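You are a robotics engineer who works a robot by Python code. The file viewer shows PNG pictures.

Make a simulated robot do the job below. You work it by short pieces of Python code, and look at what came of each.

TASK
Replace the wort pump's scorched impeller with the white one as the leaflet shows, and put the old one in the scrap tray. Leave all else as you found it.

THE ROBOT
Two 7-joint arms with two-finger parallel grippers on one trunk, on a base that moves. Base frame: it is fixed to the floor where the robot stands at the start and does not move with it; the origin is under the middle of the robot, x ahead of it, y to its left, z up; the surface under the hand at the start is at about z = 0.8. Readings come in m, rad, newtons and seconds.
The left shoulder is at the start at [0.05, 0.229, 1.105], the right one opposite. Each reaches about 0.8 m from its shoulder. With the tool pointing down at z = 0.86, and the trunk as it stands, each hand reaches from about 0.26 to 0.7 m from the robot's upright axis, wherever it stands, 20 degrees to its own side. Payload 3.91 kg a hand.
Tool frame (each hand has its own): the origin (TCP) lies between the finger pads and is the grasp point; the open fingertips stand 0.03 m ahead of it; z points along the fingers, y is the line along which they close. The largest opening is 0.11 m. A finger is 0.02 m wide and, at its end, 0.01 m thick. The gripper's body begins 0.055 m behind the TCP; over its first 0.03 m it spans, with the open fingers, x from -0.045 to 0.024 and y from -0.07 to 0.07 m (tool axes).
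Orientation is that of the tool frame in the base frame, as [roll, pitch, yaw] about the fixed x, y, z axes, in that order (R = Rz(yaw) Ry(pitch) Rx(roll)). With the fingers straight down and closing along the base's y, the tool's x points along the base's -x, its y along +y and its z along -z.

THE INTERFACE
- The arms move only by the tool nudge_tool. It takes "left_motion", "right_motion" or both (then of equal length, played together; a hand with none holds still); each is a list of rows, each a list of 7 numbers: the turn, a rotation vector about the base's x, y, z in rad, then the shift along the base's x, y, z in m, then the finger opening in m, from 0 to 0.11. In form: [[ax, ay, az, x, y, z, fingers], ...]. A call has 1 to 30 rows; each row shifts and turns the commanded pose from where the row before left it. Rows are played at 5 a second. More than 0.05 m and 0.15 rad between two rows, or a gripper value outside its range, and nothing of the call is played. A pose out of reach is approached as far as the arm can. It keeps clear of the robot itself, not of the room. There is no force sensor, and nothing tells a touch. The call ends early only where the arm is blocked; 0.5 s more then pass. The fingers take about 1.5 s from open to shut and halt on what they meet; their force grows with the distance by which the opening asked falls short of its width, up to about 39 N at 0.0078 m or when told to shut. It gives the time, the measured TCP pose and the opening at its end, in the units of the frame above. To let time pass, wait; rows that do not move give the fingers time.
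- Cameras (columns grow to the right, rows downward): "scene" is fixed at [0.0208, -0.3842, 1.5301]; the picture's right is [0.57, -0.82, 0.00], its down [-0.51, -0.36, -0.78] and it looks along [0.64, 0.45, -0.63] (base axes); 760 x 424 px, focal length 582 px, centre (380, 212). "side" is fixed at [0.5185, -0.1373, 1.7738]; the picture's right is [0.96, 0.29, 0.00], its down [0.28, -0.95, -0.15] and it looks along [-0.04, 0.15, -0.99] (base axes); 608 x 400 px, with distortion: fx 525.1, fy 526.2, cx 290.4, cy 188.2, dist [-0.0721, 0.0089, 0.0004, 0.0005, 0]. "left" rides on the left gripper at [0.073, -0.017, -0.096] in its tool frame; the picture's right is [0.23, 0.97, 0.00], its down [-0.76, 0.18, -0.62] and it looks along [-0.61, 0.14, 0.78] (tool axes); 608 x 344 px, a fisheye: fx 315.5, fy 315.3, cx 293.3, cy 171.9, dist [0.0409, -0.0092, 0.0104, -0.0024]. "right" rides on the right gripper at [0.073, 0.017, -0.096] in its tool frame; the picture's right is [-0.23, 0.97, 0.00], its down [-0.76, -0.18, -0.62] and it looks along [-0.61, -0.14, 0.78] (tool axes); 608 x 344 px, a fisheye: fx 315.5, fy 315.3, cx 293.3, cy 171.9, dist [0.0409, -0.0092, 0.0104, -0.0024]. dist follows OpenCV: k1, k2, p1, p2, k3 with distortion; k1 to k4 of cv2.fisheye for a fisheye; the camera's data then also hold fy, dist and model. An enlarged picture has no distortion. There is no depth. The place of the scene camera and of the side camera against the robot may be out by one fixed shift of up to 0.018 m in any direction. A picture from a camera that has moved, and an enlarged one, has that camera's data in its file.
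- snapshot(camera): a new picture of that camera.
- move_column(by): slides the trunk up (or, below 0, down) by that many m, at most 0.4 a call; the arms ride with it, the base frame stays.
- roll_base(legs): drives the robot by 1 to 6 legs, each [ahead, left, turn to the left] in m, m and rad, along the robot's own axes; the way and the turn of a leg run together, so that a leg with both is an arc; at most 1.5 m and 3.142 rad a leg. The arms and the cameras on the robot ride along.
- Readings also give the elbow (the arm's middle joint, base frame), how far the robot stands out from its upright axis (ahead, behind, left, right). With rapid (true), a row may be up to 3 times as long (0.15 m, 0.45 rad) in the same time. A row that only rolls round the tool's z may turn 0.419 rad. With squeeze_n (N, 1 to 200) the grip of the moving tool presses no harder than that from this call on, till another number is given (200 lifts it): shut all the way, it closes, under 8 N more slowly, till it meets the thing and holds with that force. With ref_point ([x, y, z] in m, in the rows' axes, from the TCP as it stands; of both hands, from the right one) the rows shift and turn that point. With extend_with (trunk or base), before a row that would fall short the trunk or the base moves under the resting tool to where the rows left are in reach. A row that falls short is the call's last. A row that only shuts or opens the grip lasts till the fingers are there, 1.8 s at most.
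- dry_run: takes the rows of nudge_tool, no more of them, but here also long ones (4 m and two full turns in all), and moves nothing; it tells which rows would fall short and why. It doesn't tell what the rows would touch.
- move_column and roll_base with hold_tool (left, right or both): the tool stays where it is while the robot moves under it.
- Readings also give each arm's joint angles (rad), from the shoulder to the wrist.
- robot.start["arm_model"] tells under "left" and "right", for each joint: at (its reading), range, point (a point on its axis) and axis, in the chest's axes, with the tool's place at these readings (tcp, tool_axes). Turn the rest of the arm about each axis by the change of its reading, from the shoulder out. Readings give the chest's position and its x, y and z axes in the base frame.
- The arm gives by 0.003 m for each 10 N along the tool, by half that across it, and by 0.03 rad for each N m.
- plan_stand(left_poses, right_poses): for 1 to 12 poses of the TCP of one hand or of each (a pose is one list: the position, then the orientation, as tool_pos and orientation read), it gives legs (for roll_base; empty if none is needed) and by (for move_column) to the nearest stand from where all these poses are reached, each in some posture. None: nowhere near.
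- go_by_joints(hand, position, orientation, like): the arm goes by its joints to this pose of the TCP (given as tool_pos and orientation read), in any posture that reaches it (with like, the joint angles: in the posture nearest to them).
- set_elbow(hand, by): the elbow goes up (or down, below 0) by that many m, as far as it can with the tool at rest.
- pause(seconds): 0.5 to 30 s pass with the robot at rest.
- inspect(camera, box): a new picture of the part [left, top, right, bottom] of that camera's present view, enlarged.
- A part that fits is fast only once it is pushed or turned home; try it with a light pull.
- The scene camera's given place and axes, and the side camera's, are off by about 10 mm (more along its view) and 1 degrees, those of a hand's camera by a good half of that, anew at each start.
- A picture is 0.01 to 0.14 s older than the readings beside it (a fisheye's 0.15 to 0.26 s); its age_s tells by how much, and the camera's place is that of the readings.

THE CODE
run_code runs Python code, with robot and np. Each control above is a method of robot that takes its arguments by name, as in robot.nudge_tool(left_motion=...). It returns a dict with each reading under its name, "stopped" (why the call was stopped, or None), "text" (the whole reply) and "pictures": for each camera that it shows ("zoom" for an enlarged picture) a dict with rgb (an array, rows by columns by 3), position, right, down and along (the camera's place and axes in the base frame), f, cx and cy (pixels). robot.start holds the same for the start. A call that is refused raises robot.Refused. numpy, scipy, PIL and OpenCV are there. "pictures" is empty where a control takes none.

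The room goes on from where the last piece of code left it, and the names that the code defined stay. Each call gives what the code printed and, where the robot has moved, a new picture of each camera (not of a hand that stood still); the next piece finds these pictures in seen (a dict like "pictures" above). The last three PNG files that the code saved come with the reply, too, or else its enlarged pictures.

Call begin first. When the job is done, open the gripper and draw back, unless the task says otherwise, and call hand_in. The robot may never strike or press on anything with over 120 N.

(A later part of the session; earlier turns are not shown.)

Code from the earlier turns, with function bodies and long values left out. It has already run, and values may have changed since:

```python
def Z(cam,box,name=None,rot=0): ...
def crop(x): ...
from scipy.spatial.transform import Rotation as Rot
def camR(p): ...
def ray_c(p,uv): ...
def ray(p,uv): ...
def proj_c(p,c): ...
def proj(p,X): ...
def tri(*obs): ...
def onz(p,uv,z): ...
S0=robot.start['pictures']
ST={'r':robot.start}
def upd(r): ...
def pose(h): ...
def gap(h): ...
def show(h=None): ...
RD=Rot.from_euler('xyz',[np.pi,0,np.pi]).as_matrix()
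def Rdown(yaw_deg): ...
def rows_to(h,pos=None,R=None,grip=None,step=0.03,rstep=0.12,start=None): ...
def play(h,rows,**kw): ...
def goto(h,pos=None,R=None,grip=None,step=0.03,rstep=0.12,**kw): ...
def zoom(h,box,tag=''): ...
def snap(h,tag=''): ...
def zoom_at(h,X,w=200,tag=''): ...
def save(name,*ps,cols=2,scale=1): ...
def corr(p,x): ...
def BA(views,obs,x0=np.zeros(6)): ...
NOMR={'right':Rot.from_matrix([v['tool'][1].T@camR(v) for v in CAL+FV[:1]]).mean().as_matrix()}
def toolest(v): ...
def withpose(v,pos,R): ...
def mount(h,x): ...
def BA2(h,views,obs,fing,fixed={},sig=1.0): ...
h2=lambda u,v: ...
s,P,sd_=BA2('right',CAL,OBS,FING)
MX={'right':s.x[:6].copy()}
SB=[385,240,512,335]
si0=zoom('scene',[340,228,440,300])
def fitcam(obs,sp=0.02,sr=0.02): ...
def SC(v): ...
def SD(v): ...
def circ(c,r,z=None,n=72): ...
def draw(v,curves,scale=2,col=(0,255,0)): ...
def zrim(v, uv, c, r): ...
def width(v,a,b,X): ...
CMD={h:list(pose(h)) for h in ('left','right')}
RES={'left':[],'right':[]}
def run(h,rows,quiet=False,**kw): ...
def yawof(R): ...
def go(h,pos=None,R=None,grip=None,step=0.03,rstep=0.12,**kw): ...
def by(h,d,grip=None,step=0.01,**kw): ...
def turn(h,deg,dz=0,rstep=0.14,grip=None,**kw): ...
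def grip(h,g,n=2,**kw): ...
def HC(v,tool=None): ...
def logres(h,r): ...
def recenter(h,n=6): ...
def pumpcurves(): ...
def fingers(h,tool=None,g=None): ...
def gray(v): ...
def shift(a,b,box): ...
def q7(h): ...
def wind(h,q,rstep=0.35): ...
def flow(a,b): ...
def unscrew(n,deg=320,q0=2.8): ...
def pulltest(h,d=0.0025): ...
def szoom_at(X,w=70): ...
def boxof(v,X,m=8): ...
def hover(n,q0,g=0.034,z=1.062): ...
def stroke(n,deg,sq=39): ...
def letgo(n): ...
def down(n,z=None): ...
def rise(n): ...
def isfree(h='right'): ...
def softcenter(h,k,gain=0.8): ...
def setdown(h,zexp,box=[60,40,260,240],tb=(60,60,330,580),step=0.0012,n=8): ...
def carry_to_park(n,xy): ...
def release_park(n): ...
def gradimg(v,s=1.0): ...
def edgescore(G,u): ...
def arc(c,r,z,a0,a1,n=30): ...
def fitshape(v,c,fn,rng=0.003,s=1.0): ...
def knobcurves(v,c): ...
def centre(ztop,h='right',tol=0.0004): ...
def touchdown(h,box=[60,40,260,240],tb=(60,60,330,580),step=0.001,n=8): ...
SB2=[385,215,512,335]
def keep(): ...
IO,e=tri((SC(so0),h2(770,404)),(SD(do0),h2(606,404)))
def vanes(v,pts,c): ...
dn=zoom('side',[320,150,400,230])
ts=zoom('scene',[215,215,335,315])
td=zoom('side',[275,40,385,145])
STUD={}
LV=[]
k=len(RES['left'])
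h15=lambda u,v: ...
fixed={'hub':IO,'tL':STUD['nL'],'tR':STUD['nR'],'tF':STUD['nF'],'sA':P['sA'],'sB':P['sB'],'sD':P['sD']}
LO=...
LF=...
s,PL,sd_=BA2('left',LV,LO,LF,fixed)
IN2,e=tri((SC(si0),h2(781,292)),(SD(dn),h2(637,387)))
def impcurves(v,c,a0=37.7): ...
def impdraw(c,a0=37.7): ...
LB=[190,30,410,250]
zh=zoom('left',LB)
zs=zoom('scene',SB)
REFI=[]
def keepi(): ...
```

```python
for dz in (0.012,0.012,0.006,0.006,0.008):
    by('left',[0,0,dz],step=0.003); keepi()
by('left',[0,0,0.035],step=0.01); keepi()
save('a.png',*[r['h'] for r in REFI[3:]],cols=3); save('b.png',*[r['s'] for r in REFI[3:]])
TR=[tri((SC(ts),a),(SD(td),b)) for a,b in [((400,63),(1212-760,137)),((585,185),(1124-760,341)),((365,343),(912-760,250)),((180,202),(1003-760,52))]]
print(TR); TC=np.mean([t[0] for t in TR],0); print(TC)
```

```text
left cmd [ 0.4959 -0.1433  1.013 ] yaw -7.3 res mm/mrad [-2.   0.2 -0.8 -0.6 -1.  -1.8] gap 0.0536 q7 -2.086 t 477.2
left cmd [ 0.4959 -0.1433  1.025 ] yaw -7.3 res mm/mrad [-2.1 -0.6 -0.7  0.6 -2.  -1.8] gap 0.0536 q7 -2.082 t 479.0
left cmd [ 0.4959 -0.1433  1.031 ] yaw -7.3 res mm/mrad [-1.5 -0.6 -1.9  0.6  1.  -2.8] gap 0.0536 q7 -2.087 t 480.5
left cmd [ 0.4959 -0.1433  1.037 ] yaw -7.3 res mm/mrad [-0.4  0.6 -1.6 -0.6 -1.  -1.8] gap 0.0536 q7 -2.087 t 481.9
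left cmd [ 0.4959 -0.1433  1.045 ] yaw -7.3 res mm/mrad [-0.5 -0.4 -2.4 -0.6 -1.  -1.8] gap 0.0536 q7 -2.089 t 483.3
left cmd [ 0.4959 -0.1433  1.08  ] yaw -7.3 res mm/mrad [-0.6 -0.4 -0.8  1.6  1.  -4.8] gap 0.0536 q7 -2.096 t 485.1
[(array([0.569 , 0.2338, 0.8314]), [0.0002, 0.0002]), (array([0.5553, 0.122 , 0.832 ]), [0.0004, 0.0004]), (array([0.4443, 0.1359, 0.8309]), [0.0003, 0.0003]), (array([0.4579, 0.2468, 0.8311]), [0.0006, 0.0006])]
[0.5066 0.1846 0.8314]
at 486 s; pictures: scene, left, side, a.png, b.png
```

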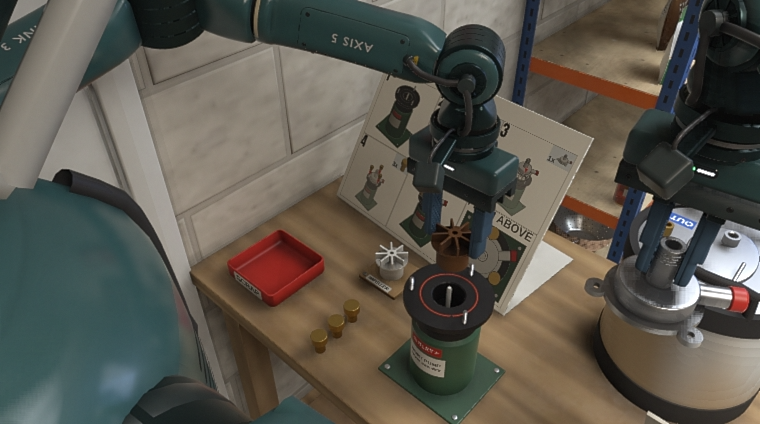

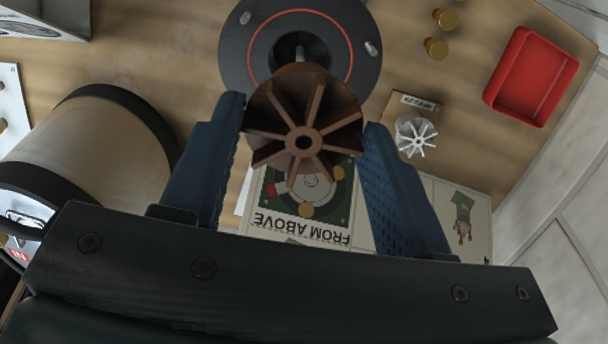

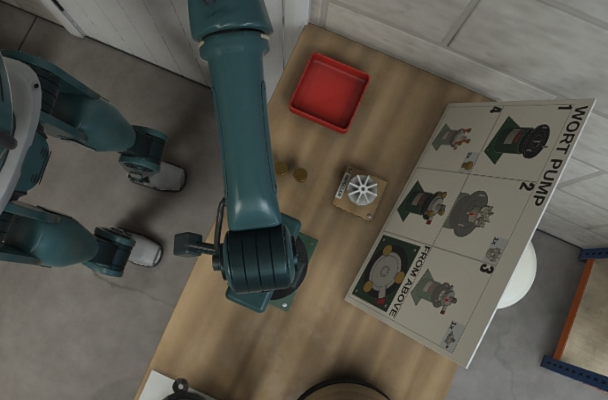

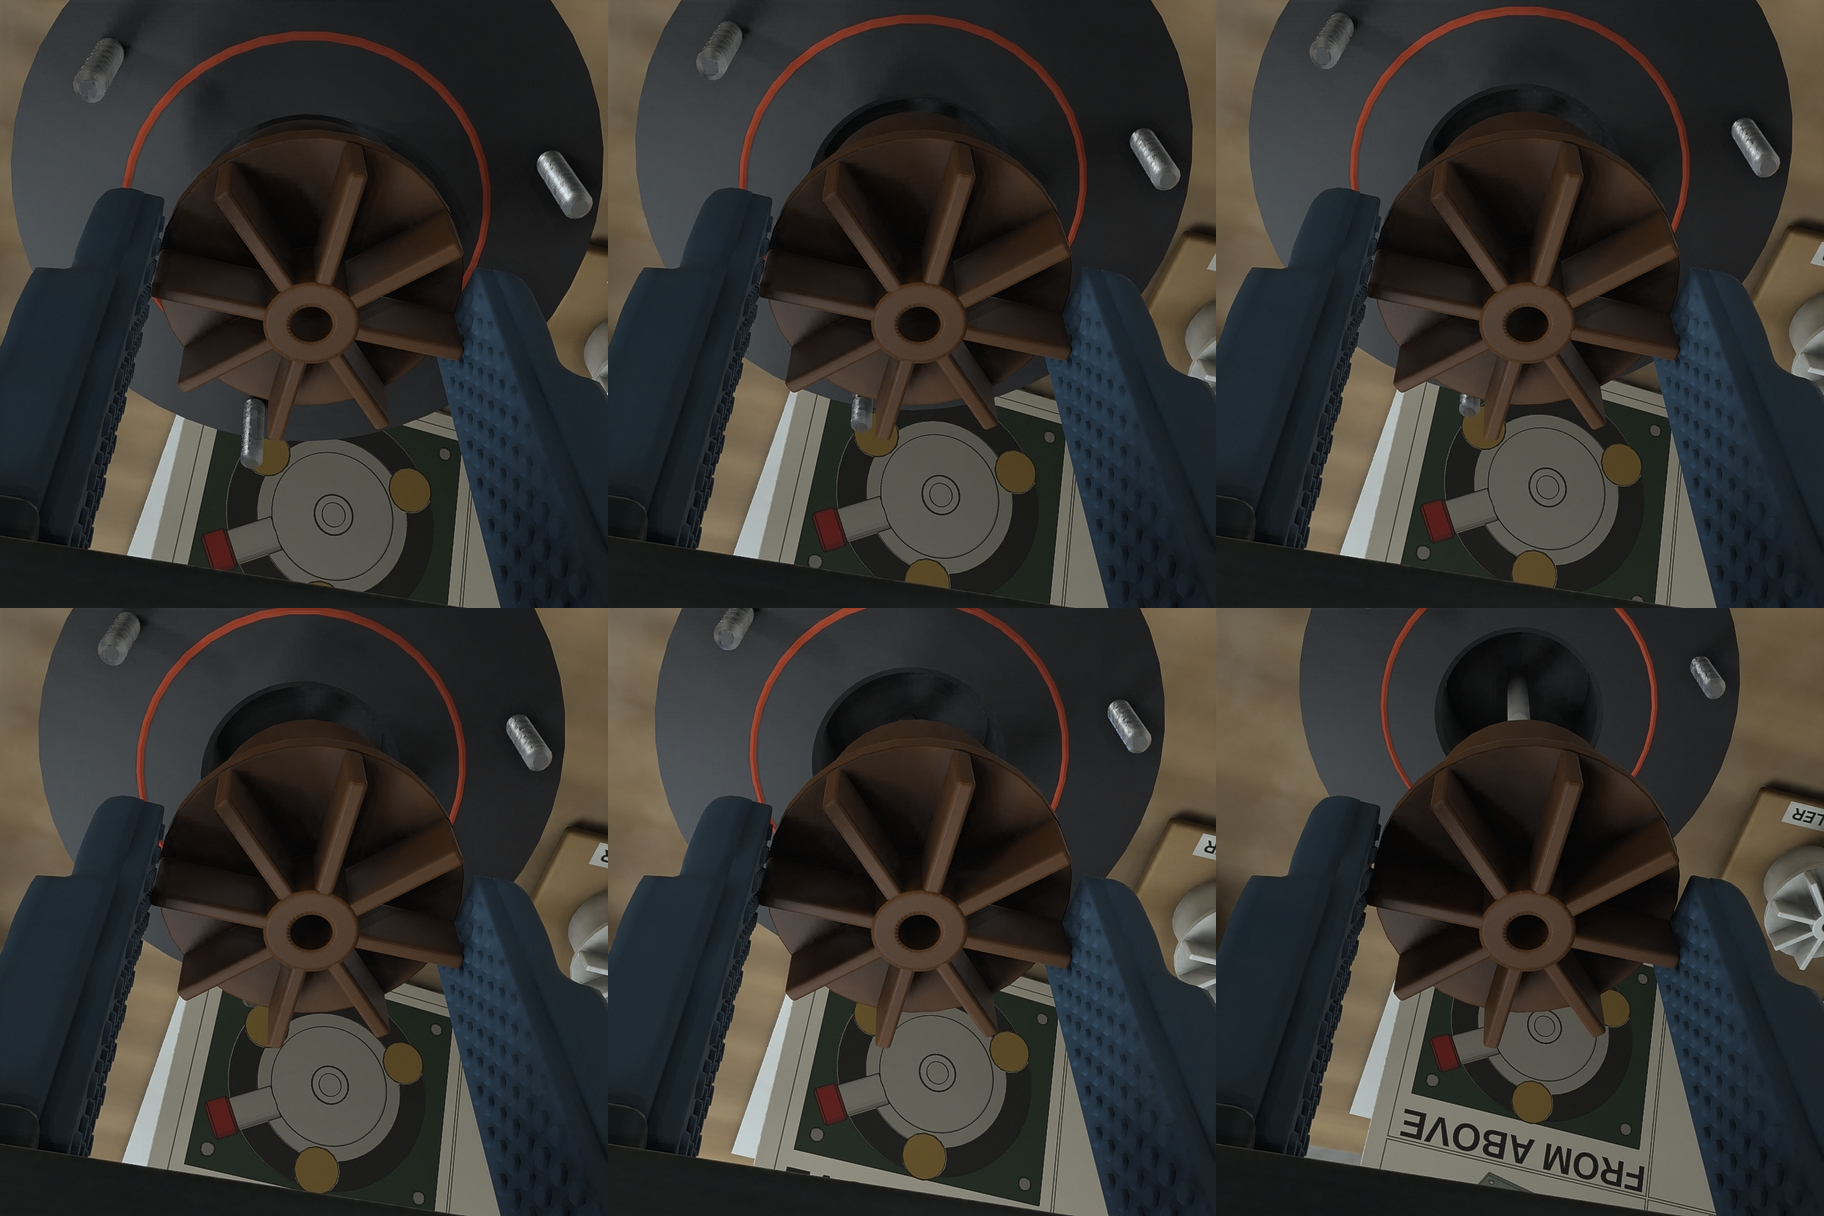

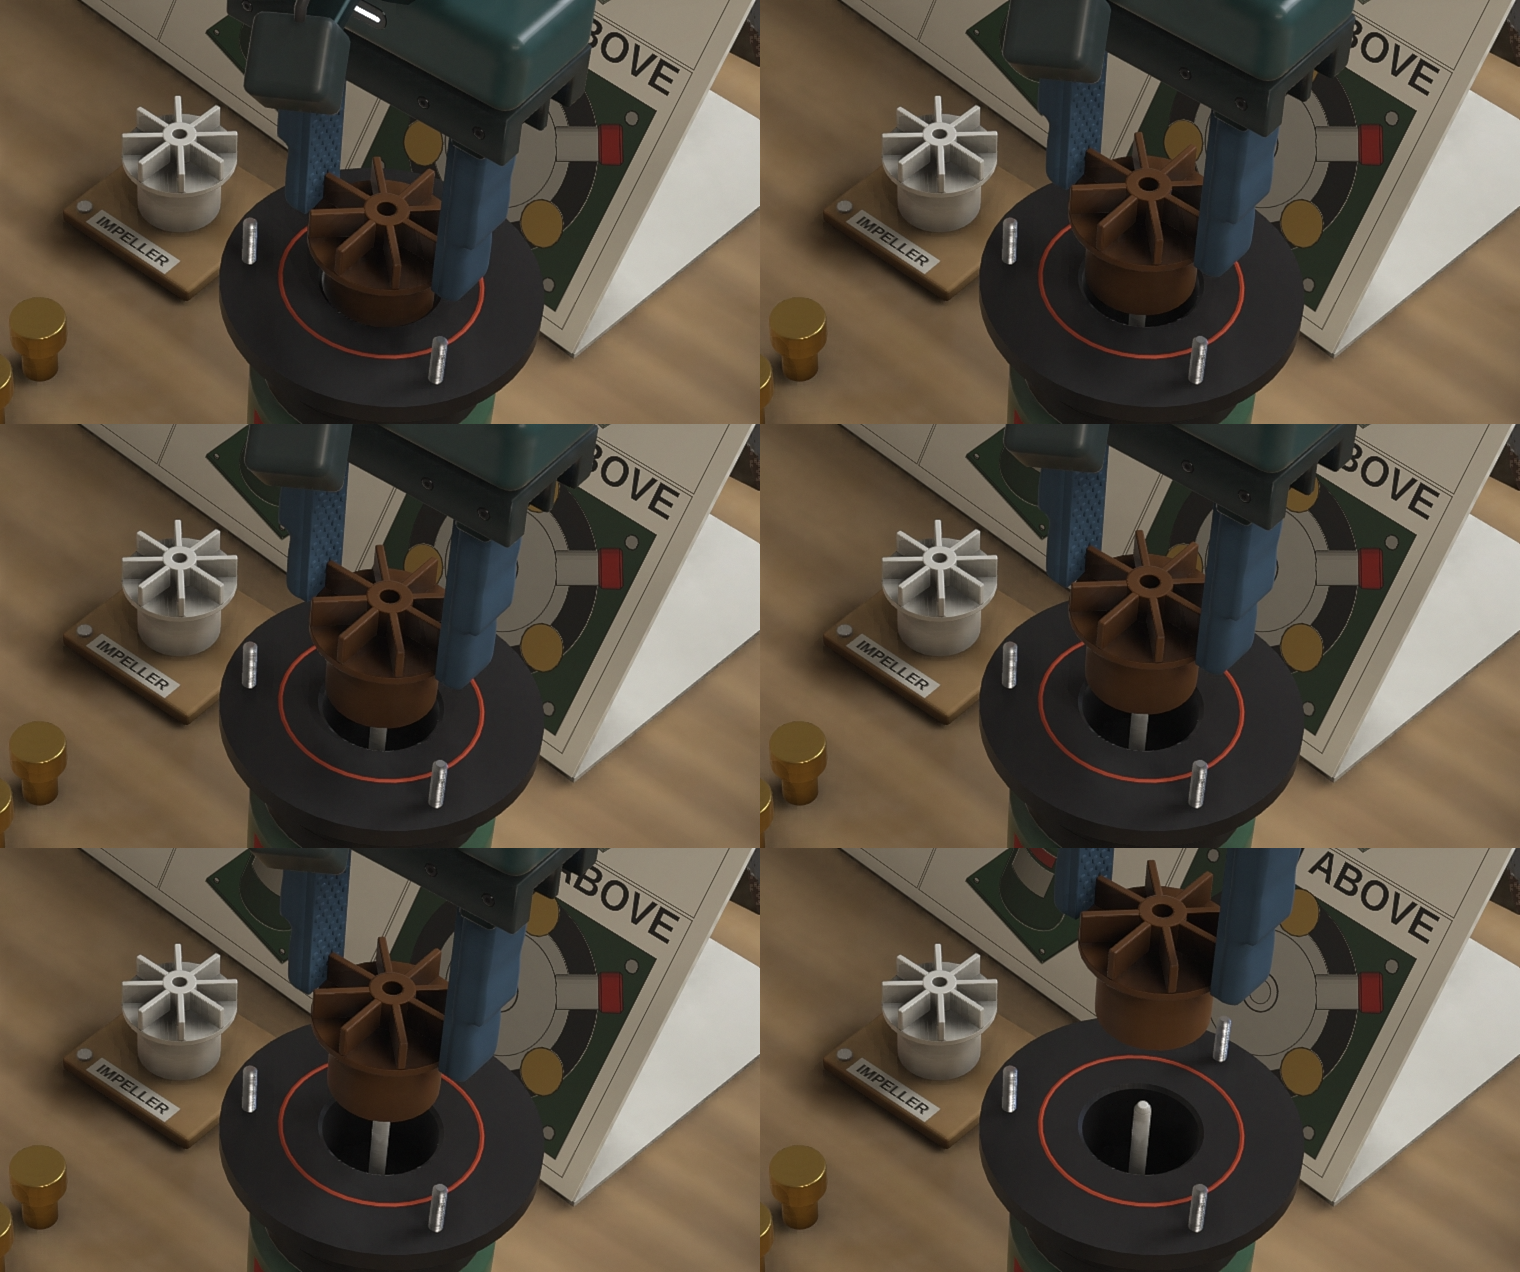

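```python
o,d=ray(SC(S0['scene']),(90,210)); t=(0.40-0.05-o[1]-0.115*o[0])/(d[1]+0.115*d[0]); print('door knob about',o+t*d)
def gol(pos,R=None,seg=0.04,ymax=0.245):
    p0=CMD['left'][0].copy(); n=int(np.ceil(np.linalg.norm(np.array(pos)-p0)/seg))
    for i in range(1,n+1):
        go('left',p0+(np.array(pos)-p0)*i/n,R,step=0.02,quiet=True); e=ST['r']['left_elbow']
        print('  ',CMD['left'][0].round(3),'elbow',e)
        if e[1]>ymax: return False
    return True
k=len(RES['left'])
ok=gol([0.53,-0.02,1.08]) and gol([0.53,0.10,1.03]) and gol([0.52,0.175,0.97]); print(ok, ST['r']['left_joint angles'])
```

```text
door knob about [0.3094 0.3144 1.0096]
   [ 0.504 -0.112  1.08 ] elbow [0.3618, 0.1478, 1.3274]
   [ 0.513 -0.082  1.08 ] elbow [0.3599, 0.1691, 1.331]
   [ 0.521 -0.051  1.08 ] elbow [0.3548, 0.1942, 1.3288]
   [ 0.53 -0.02  1.08] elbow [0.3481, 0.2144, 1.3271]
   [0.53  0.01  1.068] elbow [0.3472, 0.2351, 1.3225]
   [0.53  0.04  1.055] elbow [0.3364, 0.2591, 1.3136]
False [1.81, 0.487, -1.969, 1.477, -1.325, 1.312, -2.353]
at 490 s; pictures: scene, left, side
```

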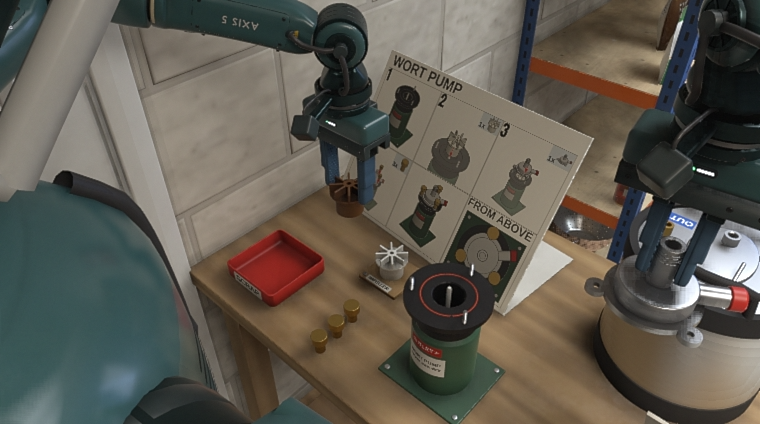

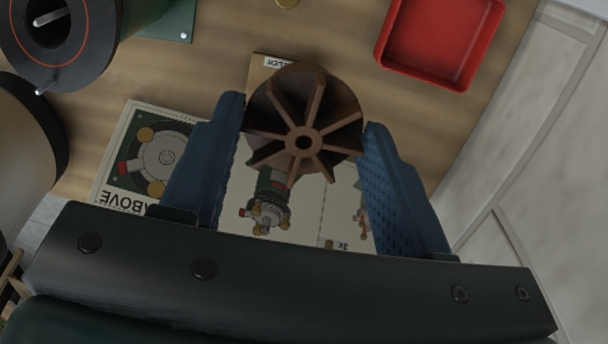

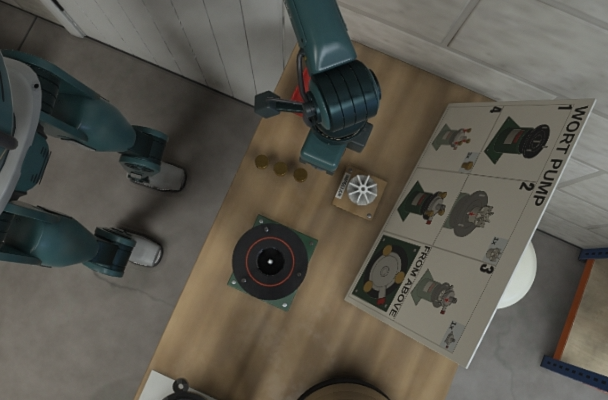

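```python
r=upd(robot.set_elbow(hand='left',by=0.13)); print(r['text'])
```

```text
time: 491.6
left_tool_pos: [0.5288, 0.0386, 1.0535]
left_orientation: [-3.14, 0.002, 3.018]
left_finger_gap: 0.0536
left_joint angles: [2.145, 0.223, -2.559, 1.478, -0.764, 0.946, -2.581]
left_elbow: [0.3247, 0.188, 1.4071]
left hand out of reach, approached as far as the arm can: row 1
right_tool_pos: [0.4594, -0.3579, 1.1808]
right_orientation: [3.138, -0.002, 3.141]
right_finger_gap: 0.0207
right_joint angles: [2.0, 0.934, -1.77, 1.772, -1.29, 1.665, -2.314]
right_elbow: [0.2449, -0.5659, 1.3364]
trunk travel left (down, up): [-0.475, 0.028]
robot x, y, heading: [0.0092, -0.0972, -0.005]
stands out: [0.57, 0.295, 0.355, 0.533]
chest position: [0.0102, -0.0994, 1.2558]
chest axes: [[1.0, 0.0, -0.0002], [0.0, 1.0, -0.0001], [0.0002, 0.0001, 1.0]]
at 492 s; pictures: scene, side
```

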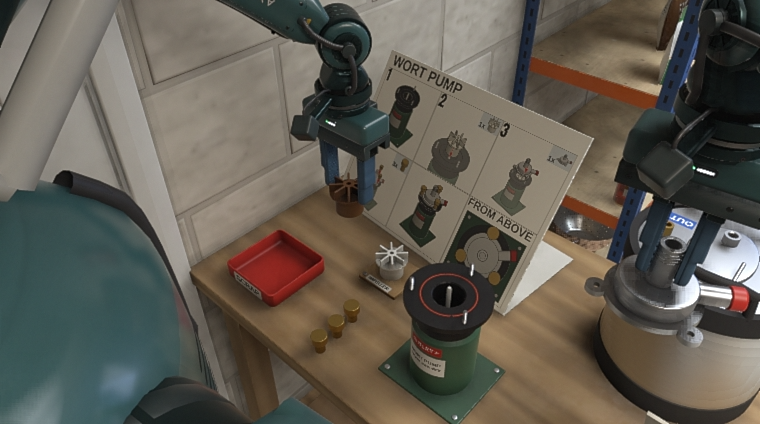

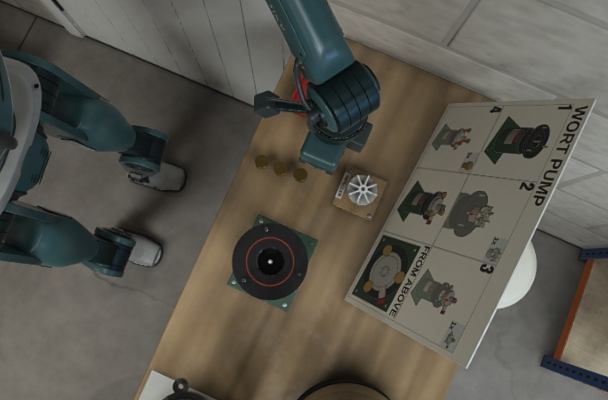

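```python
def gol2(pos,R=None,seg=0.03,ymax=0.25):
    p0=CMD['left'][0].copy(); n=int(np.ceil(np.linalg.norm(np.array(pos)-p0)/seg))
    for i in range(1,n+1):
        go('left',p0+(np.array(pos)-p0)*i/n,R,step=0.02,quiet=True); e=ST['r']['left_elbow']
        print('  ',CMD['left'][0].round(3),'elbow',e,'q3',ST['r']['left_joint angles'][2],(RES['left'][-1][:3]*1000).round(1))
        if e[1]>ymax:
            upd(robot.set_elbow(hand='left',by=0.06)); e=ST['r']['left_elbow']; print('   raised',e)
            if e[1]>0.27: return False
    return True
ok=gol2([0.53,0.07,0.94],Rdown(10)) and gol2([0.522,0.17,0.92]); print(ok, ST['r']['left_joint angles'],ST['r']['stands out'])
```

```text
[0.53  0.048 1.026] elbow [0.3335, 0.2083, 1.379] q3 -2.48 [-0.8 -1.1 -0.3]
   [0.53  0.055 0.998] elbow [0.3383, 0.2247, 1.3495] q3 -2.41 [-1.5 -1.5 -2.6]
   [0.53  0.062 0.969] elbow [0.3433, 0.2402, 1.3134] q3 -2.323 [-1.8 -0.3  0.1]
   [0.53 0.07 0.94] elbow [0.3406, 0.2539, 1.2838] q3 -2.21 [ 0.   1.1 -0.5]
   raised [0.3484, 0.2065, 1.329]
   [0.528 0.095 0.935] elbow [0.343, 0.2375, 1.3154] q3 -2.489 [-3.2  0.4 -1.6]
   [0.526 0.12  0.93 ] elbow [0.3337, 0.2684, 1.3012] q3 -2.384 [-2.5  0.1 -1.5]
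   raised [0.3411, 0.2476, 1.3179]
   [0.524 0.145 0.925] elbow [0.3294, 0.2793, 1.3031] q3 -2.45 [-1.6  0.3 -0.9]
   raised [0.3336, 0.2629, 1.3143]
   [0.522 0.17  0.92 ] elbow [0.3217, 0.2887, 1.3017] q3 -2.477 [ 0.1 -6.   2.7]
   raised [0.322, 0.289, 1.3022]
False [1.819, 0.572, -2.501, 1.447, -1.164, 0.838, -2.356] [0.561, 0.295, 0.456, 0.537]
at 502 s; pictures: scene, right, left, side
```

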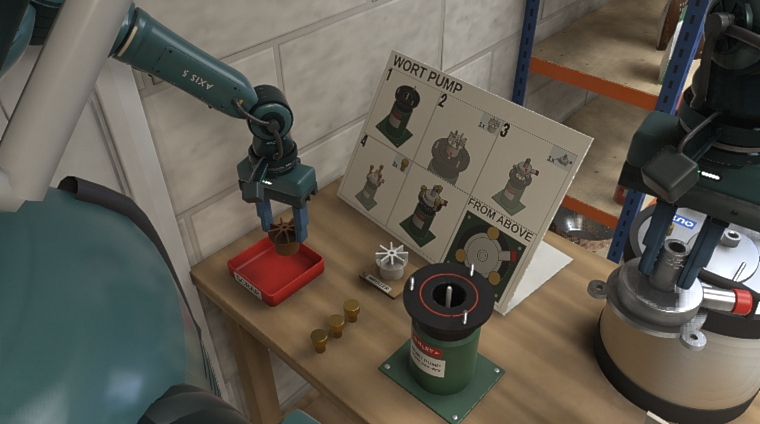

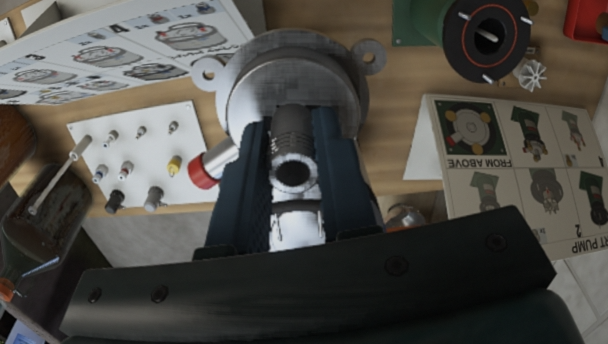

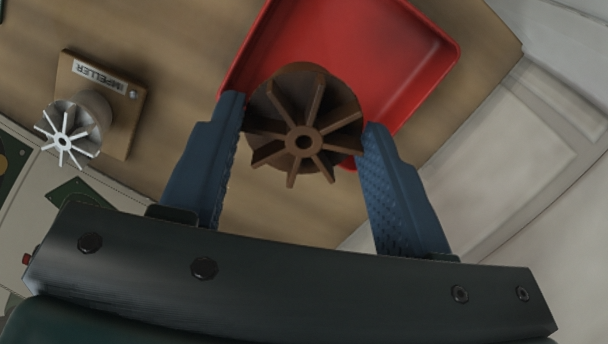

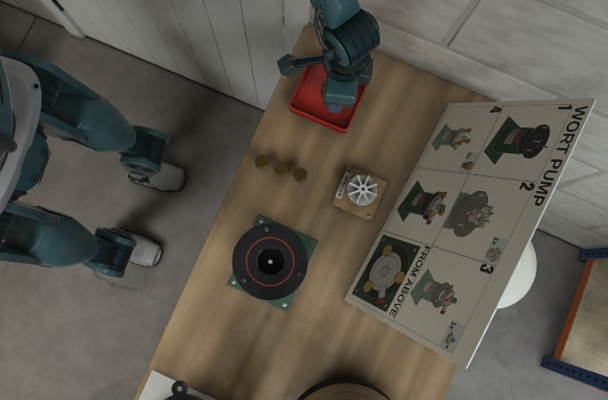

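```python
print(ST['r']['text'])
r=go('left',[0.53,0.12,0.93],step=0.02); print(r['text'])
```

```text
time: 501.9
left_tool_pos: [0.5195, 0.1672, 0.9208]
left_orientation: [3.141, -0.002, -2.969]
left_finger_gap: 0.0536
left_joint angles: [1.819, 0.572, -2.501, 1.447, -1.164, 0.838, -2.356]
left_elbow: [0.322, 0.289, 1.3022]
left hand out of reach, approached as far as the arm can: row 1
right_tool_pos: [0.4587, -0.3618, 1.1796]
right_orientation: [3.135, 0.0, -3.14]
right_finger_gap: 0.0207
right_joint angles: [2.019, 0.932, -1.787, 1.772, -1.281, 1.66, -2.318]
right_elbow: [0.2437, -0.5625, 1.3376]
trunk travel left (down, up): [-0.475, 0.028]
robot x, y, heading: [0.011, -0.097, 0.004]
stands out: [0.561, 0.295, 0.456, 0.537]
chest position: [0.0093, -0.1023, 1.2548]
chest axes: [[1.0, 0.0005, -0.0001], [-0.0005, 1.0, 0.0039], [0.0001, -0.0039, 1.0]]
left cmd [0.53 0.12 0.93] yaw 10.0 res mm/mrad [-0.3  0.3  0.5  1.6 -0.  -1.1] gap 0.0536 q7 -2.224 t 502.9
time: 502.9
left_tool_pos: [0.5297, 0.1203, 0.9305]
left_orientation: [-3.14, 0.0, -2.966]
left_finger_gap: 0.0536
left_joint angles: [1.747, 0.531, -2.313, 1.424, -1.278, 0.96, -2.224]
left_elbow: [0.3349, 0.2702, 1.2888]
right_tool_pos: [0.4602, -0.3593, 1.1795]
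right_orientation: [3.137, -0.003, -3.14]
right_finger_gap: 0.0207
right_joint angles: [2.023, 0.93, -1.785, 1.768, -1.278, 1.665, -2.318]
right_elbow: [0.2434, -0.5639, 1.3364]
left joints allow a turn about the tool's z of: [0.698, -5.236]
trunk travel left (down, up): [-0.475, 0.028]
robot x, y, heading: [0.0112, -0.097, 0.004]
stands out: [0.571, 0.295, 0.448, 0.533]
chest position: [0.01, -0.0997, 1.2523]
chest axes: [[1.0, 0.0001, -0.0005], [-0.0001, 1.0, 0.0001], [0.0005, -0.0001, 1.0]]
at 503 s; pictures: scene, left, side
```

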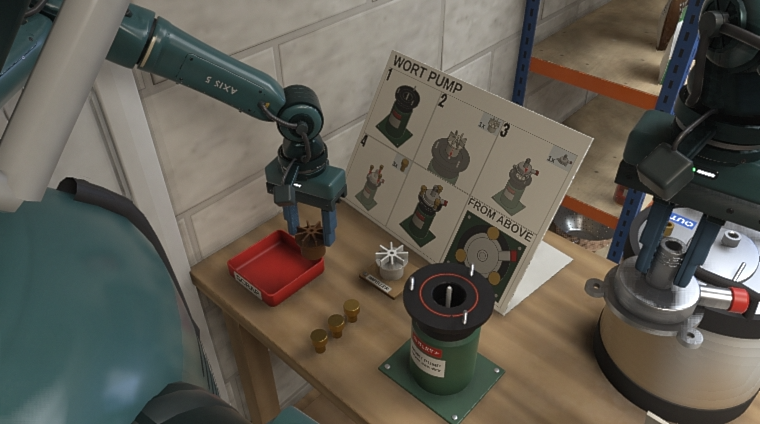

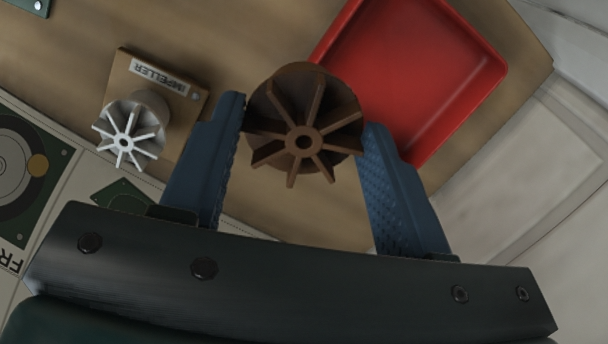

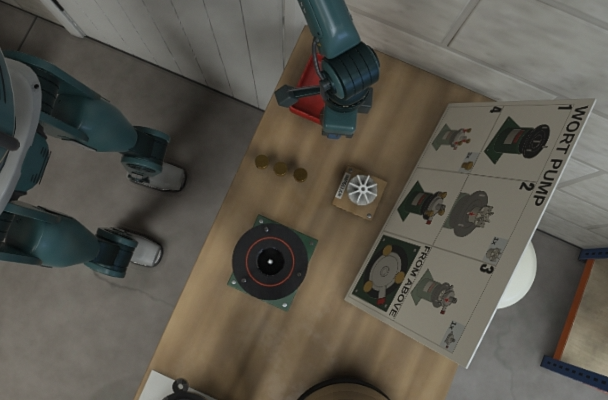

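```python
r=upd(robot.roll_base(legs=[[0.0,-0.11,0]],hold_tool='both')); print(r['text'])
```

```text
time: 506.1
left_tool_pos: [0.5291, 0.1153, 0.9299]
left_orientation: [-3.14, 0.002, -2.964]
left_finger_gap: 0.0536
left_joint angles: [1.733, 0.75, -2.314, 1.365, -1.285, 0.986, -2.482]
left_elbow: [0.295, 0.2149, 1.2792]
right_tool_pos: [0.46, -0.3626, 1.1796]
right_orientation: [3.137, -0.003, -3.14]
right_finger_gap: 0.0207
right_joint angles: [1.981, 0.658, -1.742, 1.744, -1.237, 1.597, -2.079]
right_elbow: [0.2975, -0.6149, 1.3539]
trunk travel left (down, up): [-0.476, 0.027]
robot x, y, heading: [0.0127, -0.2126, 0.001]
stands out: [0.568, 0.295, 0.501, 0.468]
chest position: [0.0093, -0.2126, 1.2554]
chest axes: [[1.0, 0.0008, -0.0003], [-0.0008, 1.0, 0.0002], [0.0003, -0.0002, 1.0]]
at 506 s; pictures: scene, right, left, side
```

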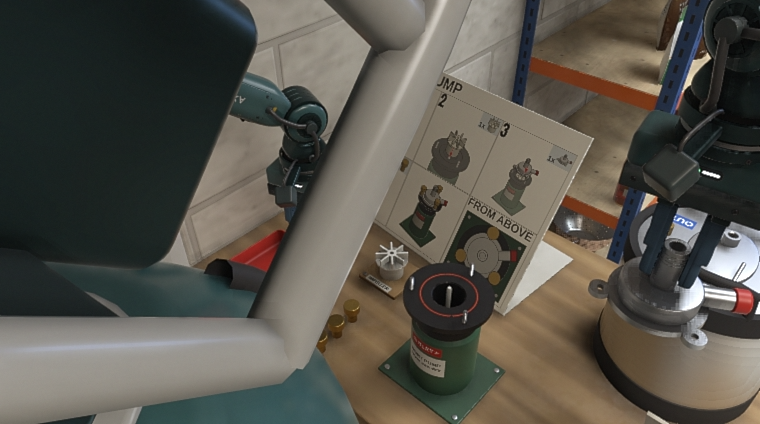

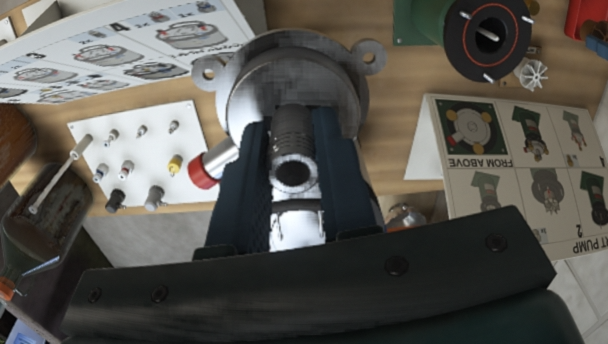

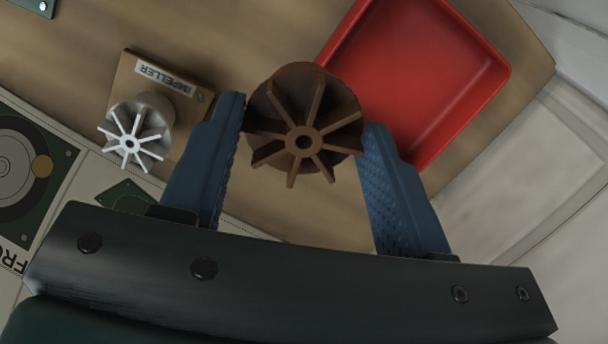

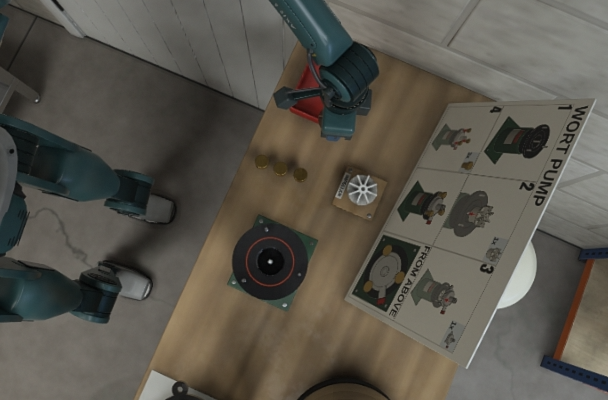

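```python
for h in ('left','right'):
    CMD[h][0]=pose(h)[0].copy()
def ext(): return ST['r']['robot x, y, heading'][1]+ST['r']['stands out'][2]
def gol3(pos,R=None,seg=0.02,lim=0.305):
    p0=CMD['left'][0].copy(); n=int(np.ceil(np.linalg.norm(np.array(pos)-p0)/seg))
    for i in range(1,n+1):
        go('left',p0+(np.array(pos)-p0)*i/n,R,step=0.02,quiet=True); e=ST['r']['left_elbow']
        print('  ',CMD['left'][0].round(3),'elbow',e,'outer y %.3f'%ext(),(RES['left'][-1][:3]*1000).round(1))
        if ext()>lim:
            upd(robot.set_elbow(hand='left',by=0.05)); print('   raised',ST['r']['left_elbow'],ext())
            if ext()>lim+0.008: return False
    return True
k=len(RES['left'])
ok=gol3([0.518,0.172,0.915]) and gol3([0.518,0.172,0.878]); print(ok); softcenter('left',k)
```

```text
[0.525 0.134 0.925] elbow [0.2876, 0.2251, 1.2734] outer y 0.298 [ 0.6 -0.1 -2. ]
   [0.522 0.153 0.92 ] elbow [0.2742, 0.2408, 1.2592] outer y 0.309 [ 1.3  2.3 -0.5]
   raised [0.2923, 0.2139, 1.2942] 0.2873
   [0.518 0.172 0.915] elbow [0.2851, 0.2295, 1.2853] outer y 0.298 [ 1.1  1.4 -0.6]
   [0.518 0.172 0.897] elbow [0.2882, 0.2293, 1.2661] outer y 0.300 [-0.2  0.4 -0.7]
   [0.518 0.172 0.878] elbow [0.2868, 0.2279, 1.2512] outer y 0.299 [ 1.2  1.7 -1.3]
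True
  aim corrected [ 0.6  0.9 -0.8  1.  -1.  -1.1]
at 511 s; pictures: scene, left, side
```

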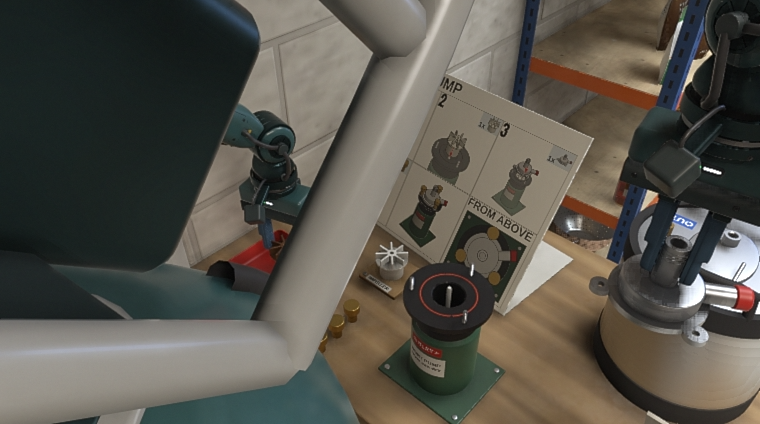

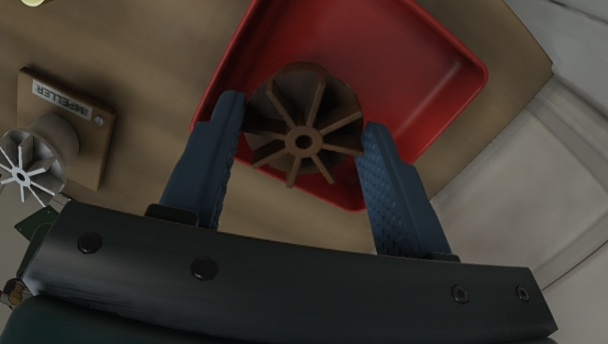

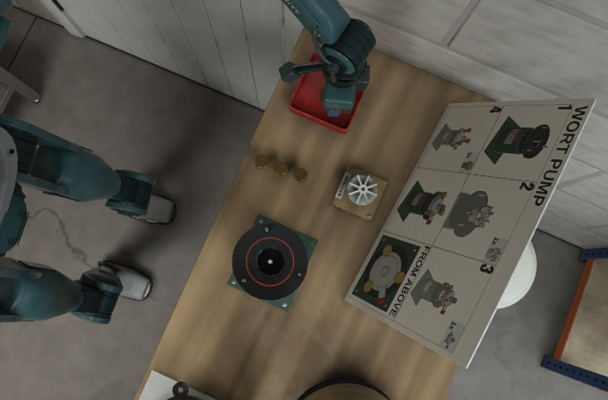

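```python
go('left',[0.518,0.172,0.869],step=0.004); upd(robot.pause(seconds=0.5))
ok=touchdown('left',box=[0,40,200,240],tb=(60,80,350,450),step=0.0012,n=10); print(ok,ext())
if ok:
    by('left',[0,0,0.0018],quiet=True); grip('left',0.058,quiet=True); grip('left',0.068,quiet=True)
    by('left',[0,0,0.03],step=0.01); print(ext()); upd(robot.pause(seconds=0.5)); save('a.png',zoom('left',[150,0,500,300]))
```

```text
left cmd [0.518 0.172 0.869] yaw 10.1 res mm/mrad [-1.2 -0.3  0.2  1.6 -1.  -1.9] gap 0.0536 q7 -2.632 t 511.8
  z cmd 0.8678 read 0.8685 [-4.95, 3.39, 0.87]
  z cmd 0.8666 read 0.8660 [-3.67, 2.52, 0.88]
  z cmd 0.8654 read 0.8657 [-2.55, 0.07, 0.96]
  z cmd 0.8642 read 0.8657 [0.08, 0.04, 0.99]
True 0.3053
left cmd [0.518 0.172 0.896] yaw 10.1 res mm/mrad [-1.4  0.1  0.5  0.6 -1.  -1.9] gap 0.0684 q7 -2.602 t 519.7
0.3143
at 520 s; pictures: scene, left, side, a.png
```

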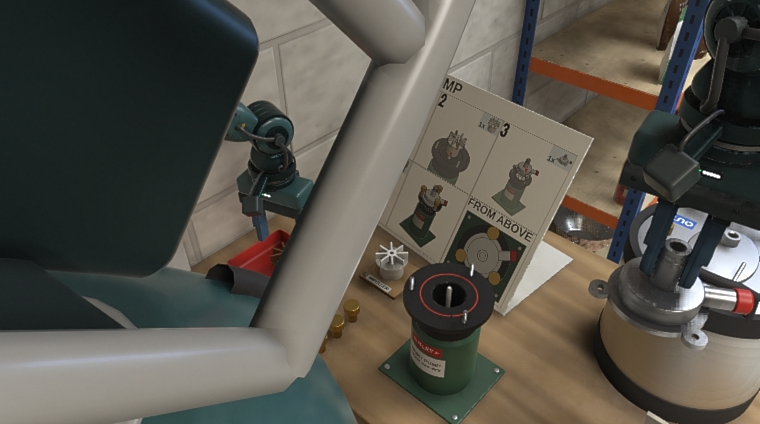

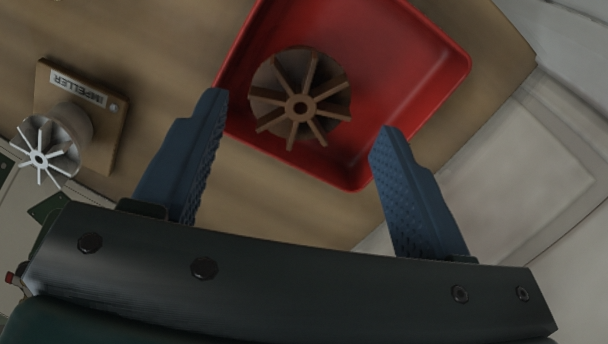

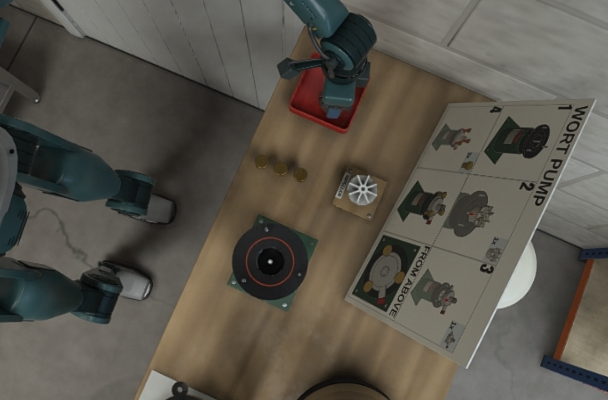

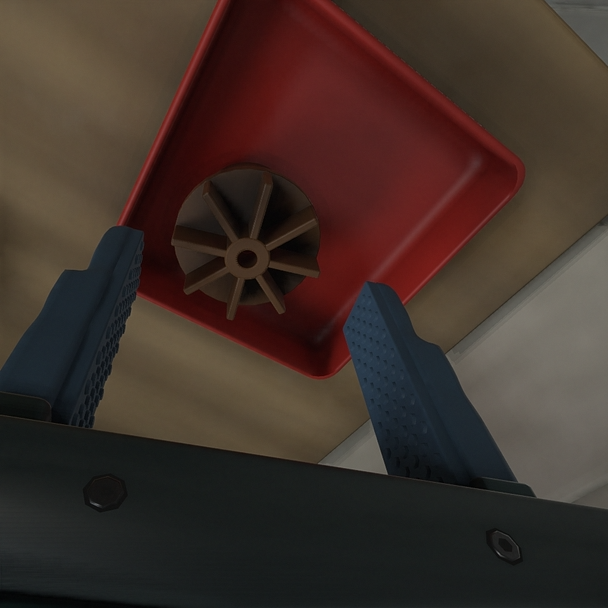

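```python
IN=np.array([0.6112,0.0226,0.8545]); k=len(RES['left'])
ok=gol3([0.55,0.11,0.925],lim=0.32,seg=0.03) and gol3([IN[0],IN[1],0.925],Rdown(-8.0),seg=0.03); softcenter('left',k)
go('left',[IN[0],IN[1],0.90],Rdown(-8.0),grip=0.066,step=0.01); upd(robot.pause(seconds=0.5))
zh=zoom('left',LB); save('a.png',draw(HC(zh,CMD['left']),impdraw(IN,37.0),2)); print(ST['r']['left_joint angles'])
```

```text
[0.529 0.151 0.906] elbow [0.281, 0.2335, 1.2395] outer y 0.304 [-1.8 -1.2  0.6]
   [0.539 0.131 0.915] elbow [0.2886, 0.224, 1.249] outer y 0.295 [-1.4 -0.2  0.4]
   [0.55  0.11  0.925] elbow [0.2984, 0.2105, 1.2508] outer y 0.283 [-0.2 -1.5  2.2]
   [0.565 0.088 0.925] elbow [0.316, 0.1916, 1.2481] outer y 0.262 [-0.3 -1.   0.8]
   [0.581 0.066 0.925] elbow [0.3279, 0.1703, 1.2396] outer y 0.241 [-0.1 -0.7  0. ]
   [0.596 0.044 0.925] elbow [0.3392, 0.1482, 1.2332] outer y 0.218 [-0.2  1.3 -0.1]
   [0.611 0.023 0.925] elbow [0.3501, 0.1207, 1.2279] outer y 0.190 [ 0.6 -0.4  0.6]
  aim corrected [-0.4 -0.4  0.5  0.6  0.5 -0.9]
left cmd [0.6112 0.0226 0.9   ] yaw -8.0 res mm/mrad [ 0.4 -1.5 -1.6  2.6  2.  -3. ] gap 0.0659 q7 -2.878 t 527.3
[1.431, 0.374, -1.995, 0.803, -1.321, 1.143, -2.878]
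at 528 s; pictures: scene, left, side, a.png
```

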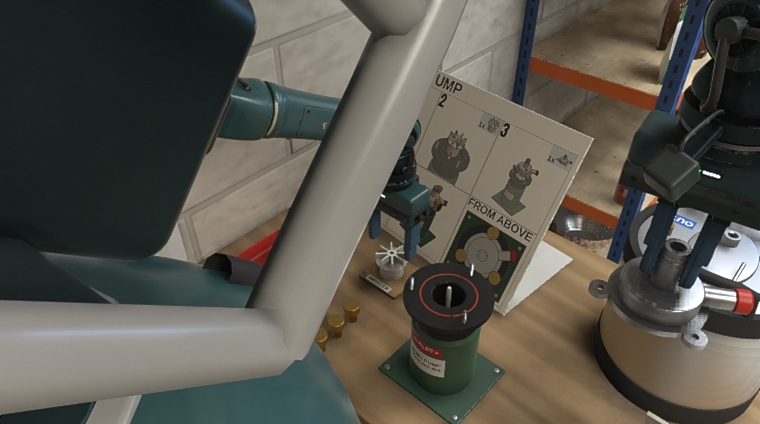

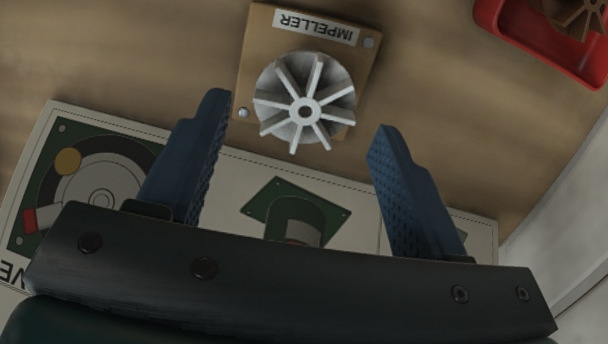

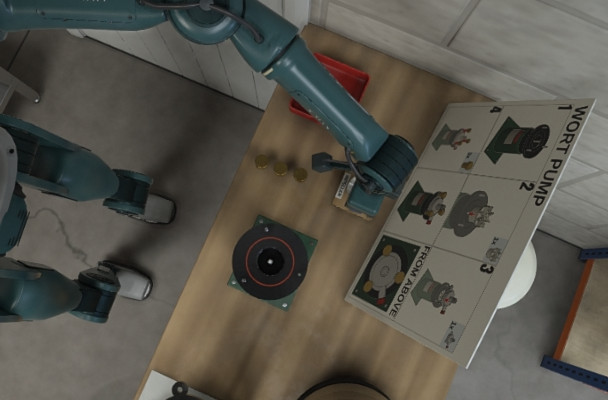

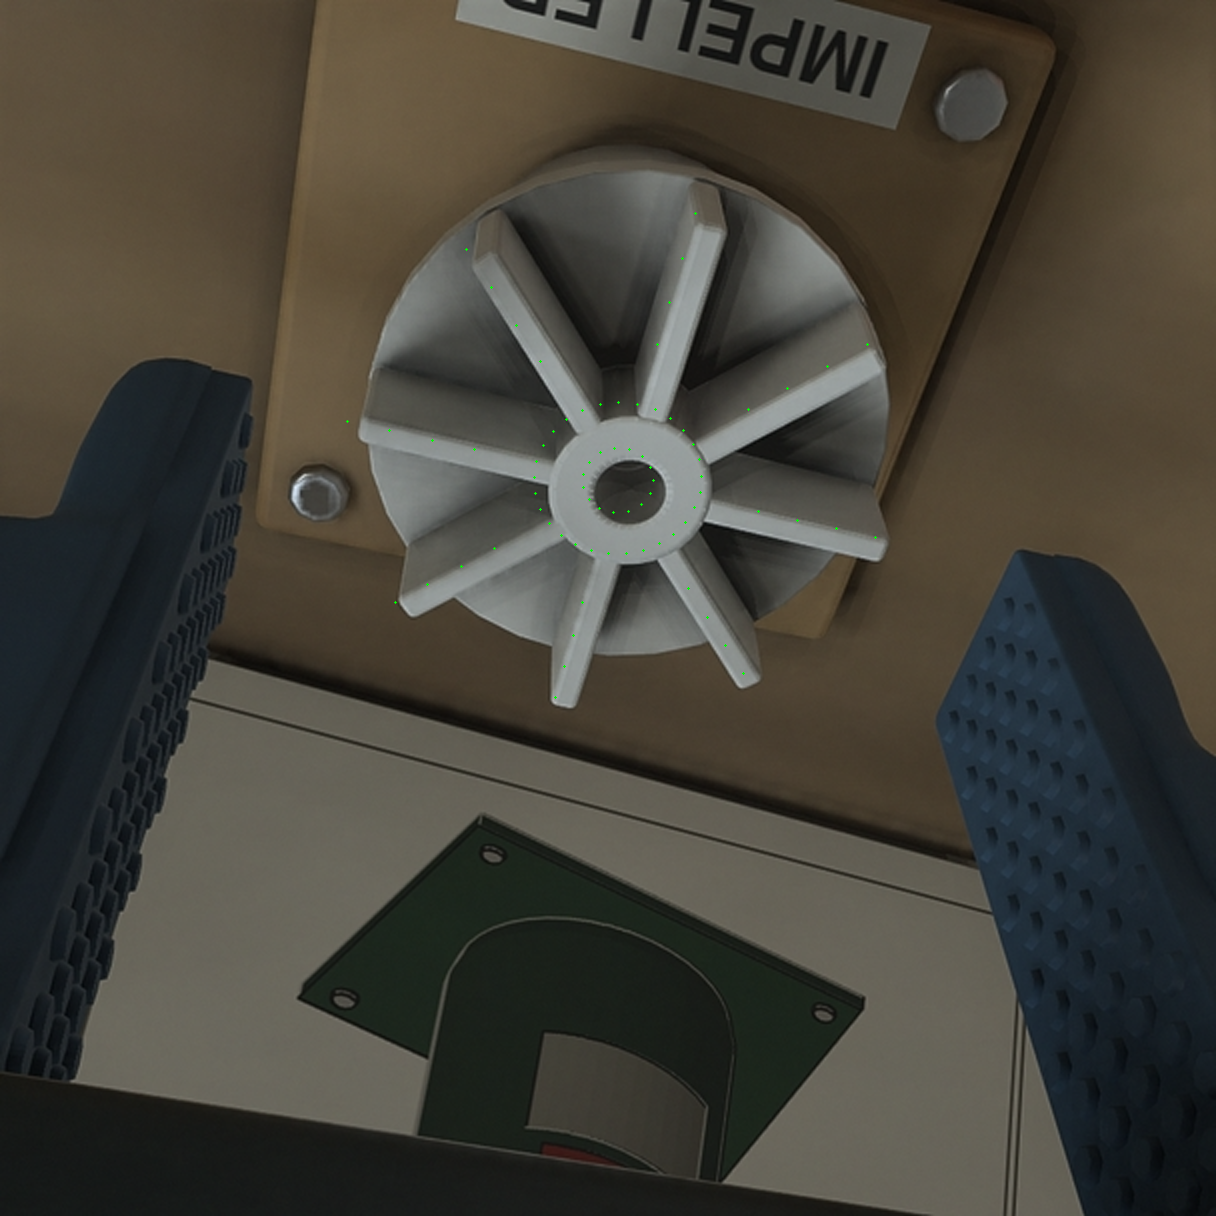

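```python
from scipy.optimize import minimize
def impedges(x,v):
    c=np.array(x[:3]); out=[circ(c,.0077,n=40),circ(c,.0033,n=20)]
    for i in range(8):
        a=np.radians(x[3]+45*i); u=np.array([np.cos(a),np.sin(a),0]); w=np.array([-u[1],u[0],0])
        for s in (-1,1): out.append(np.array([c+r_*u+s*0.0011*w for r_ in np.linspace(.010,.0245,10)]))
        out.append(np.array([c+.026*u+s*w-[0,0,.0003] for s in np.linspace(-.0008,.0008,5)]))
    d=c[:2]-v['position'][:2]; a=np.degrees(np.arctan2(d[1],d[0]))
    out.append(arc(c,.026,c[2]-.013,a-100,a+100,50))
    return out
def fitimp(v,x0,freez=True):
    best=None
    for s in (3.0,1.5,0.8):
        G=gradimg(v,s)
        def f(d):
            x=np.array(x0)+np.r_[d[:2]/1000,d[2]/1000*freez,d[3]]
            return -np.concatenate([edgescore(G,proj(v,k)) for k in impedges(x,v)]).mean()
        if best is None:
            cand=[np.array([a,b,0,0]) for a in np.arange(-2.4,2.5,.6) for b in np.arange(-2.4,2.5,.6)]; best=min(cand,key=f)
        r=minimize(f,best,method='Nelder-Mead',options=dict(initial_simplex=np.vstack([best,best+np.diag([.4,.4,.8,.8])]),xatol=.02,fatol=1e-5)); best=r.x
    return np.array(x0)+np.r_[best[:2]/1000,best[2]/1000*freez,best[3]],-r.fun
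T0=(np.array([0,0,1.0]),RD)
vo=HC(REFI[2]['h'],T0); xo,so_=fitimp(vo,[0,0,1-0.0165,45]); print('old in hand',xo-[0,0,1,0],so_)
vn=HC(zh,T0); xn,sn=fitimp(vn,[0,0,1-0.0455,45]); print('new',xn-[0,0,1,0],sn)
save('a.png',draw(vo,impedges(xo,vo),1.5),draw(vn,impedges(xn,vn),1.5))
```

```text
old in hand [-0.0001 -0.0006 -0.0163 45.0719] 0.4251568010527183
new [-0.0002  0.001  -0.0432 44.2257] 0.44044393783242447
at 528 s; pictures: a.png
```

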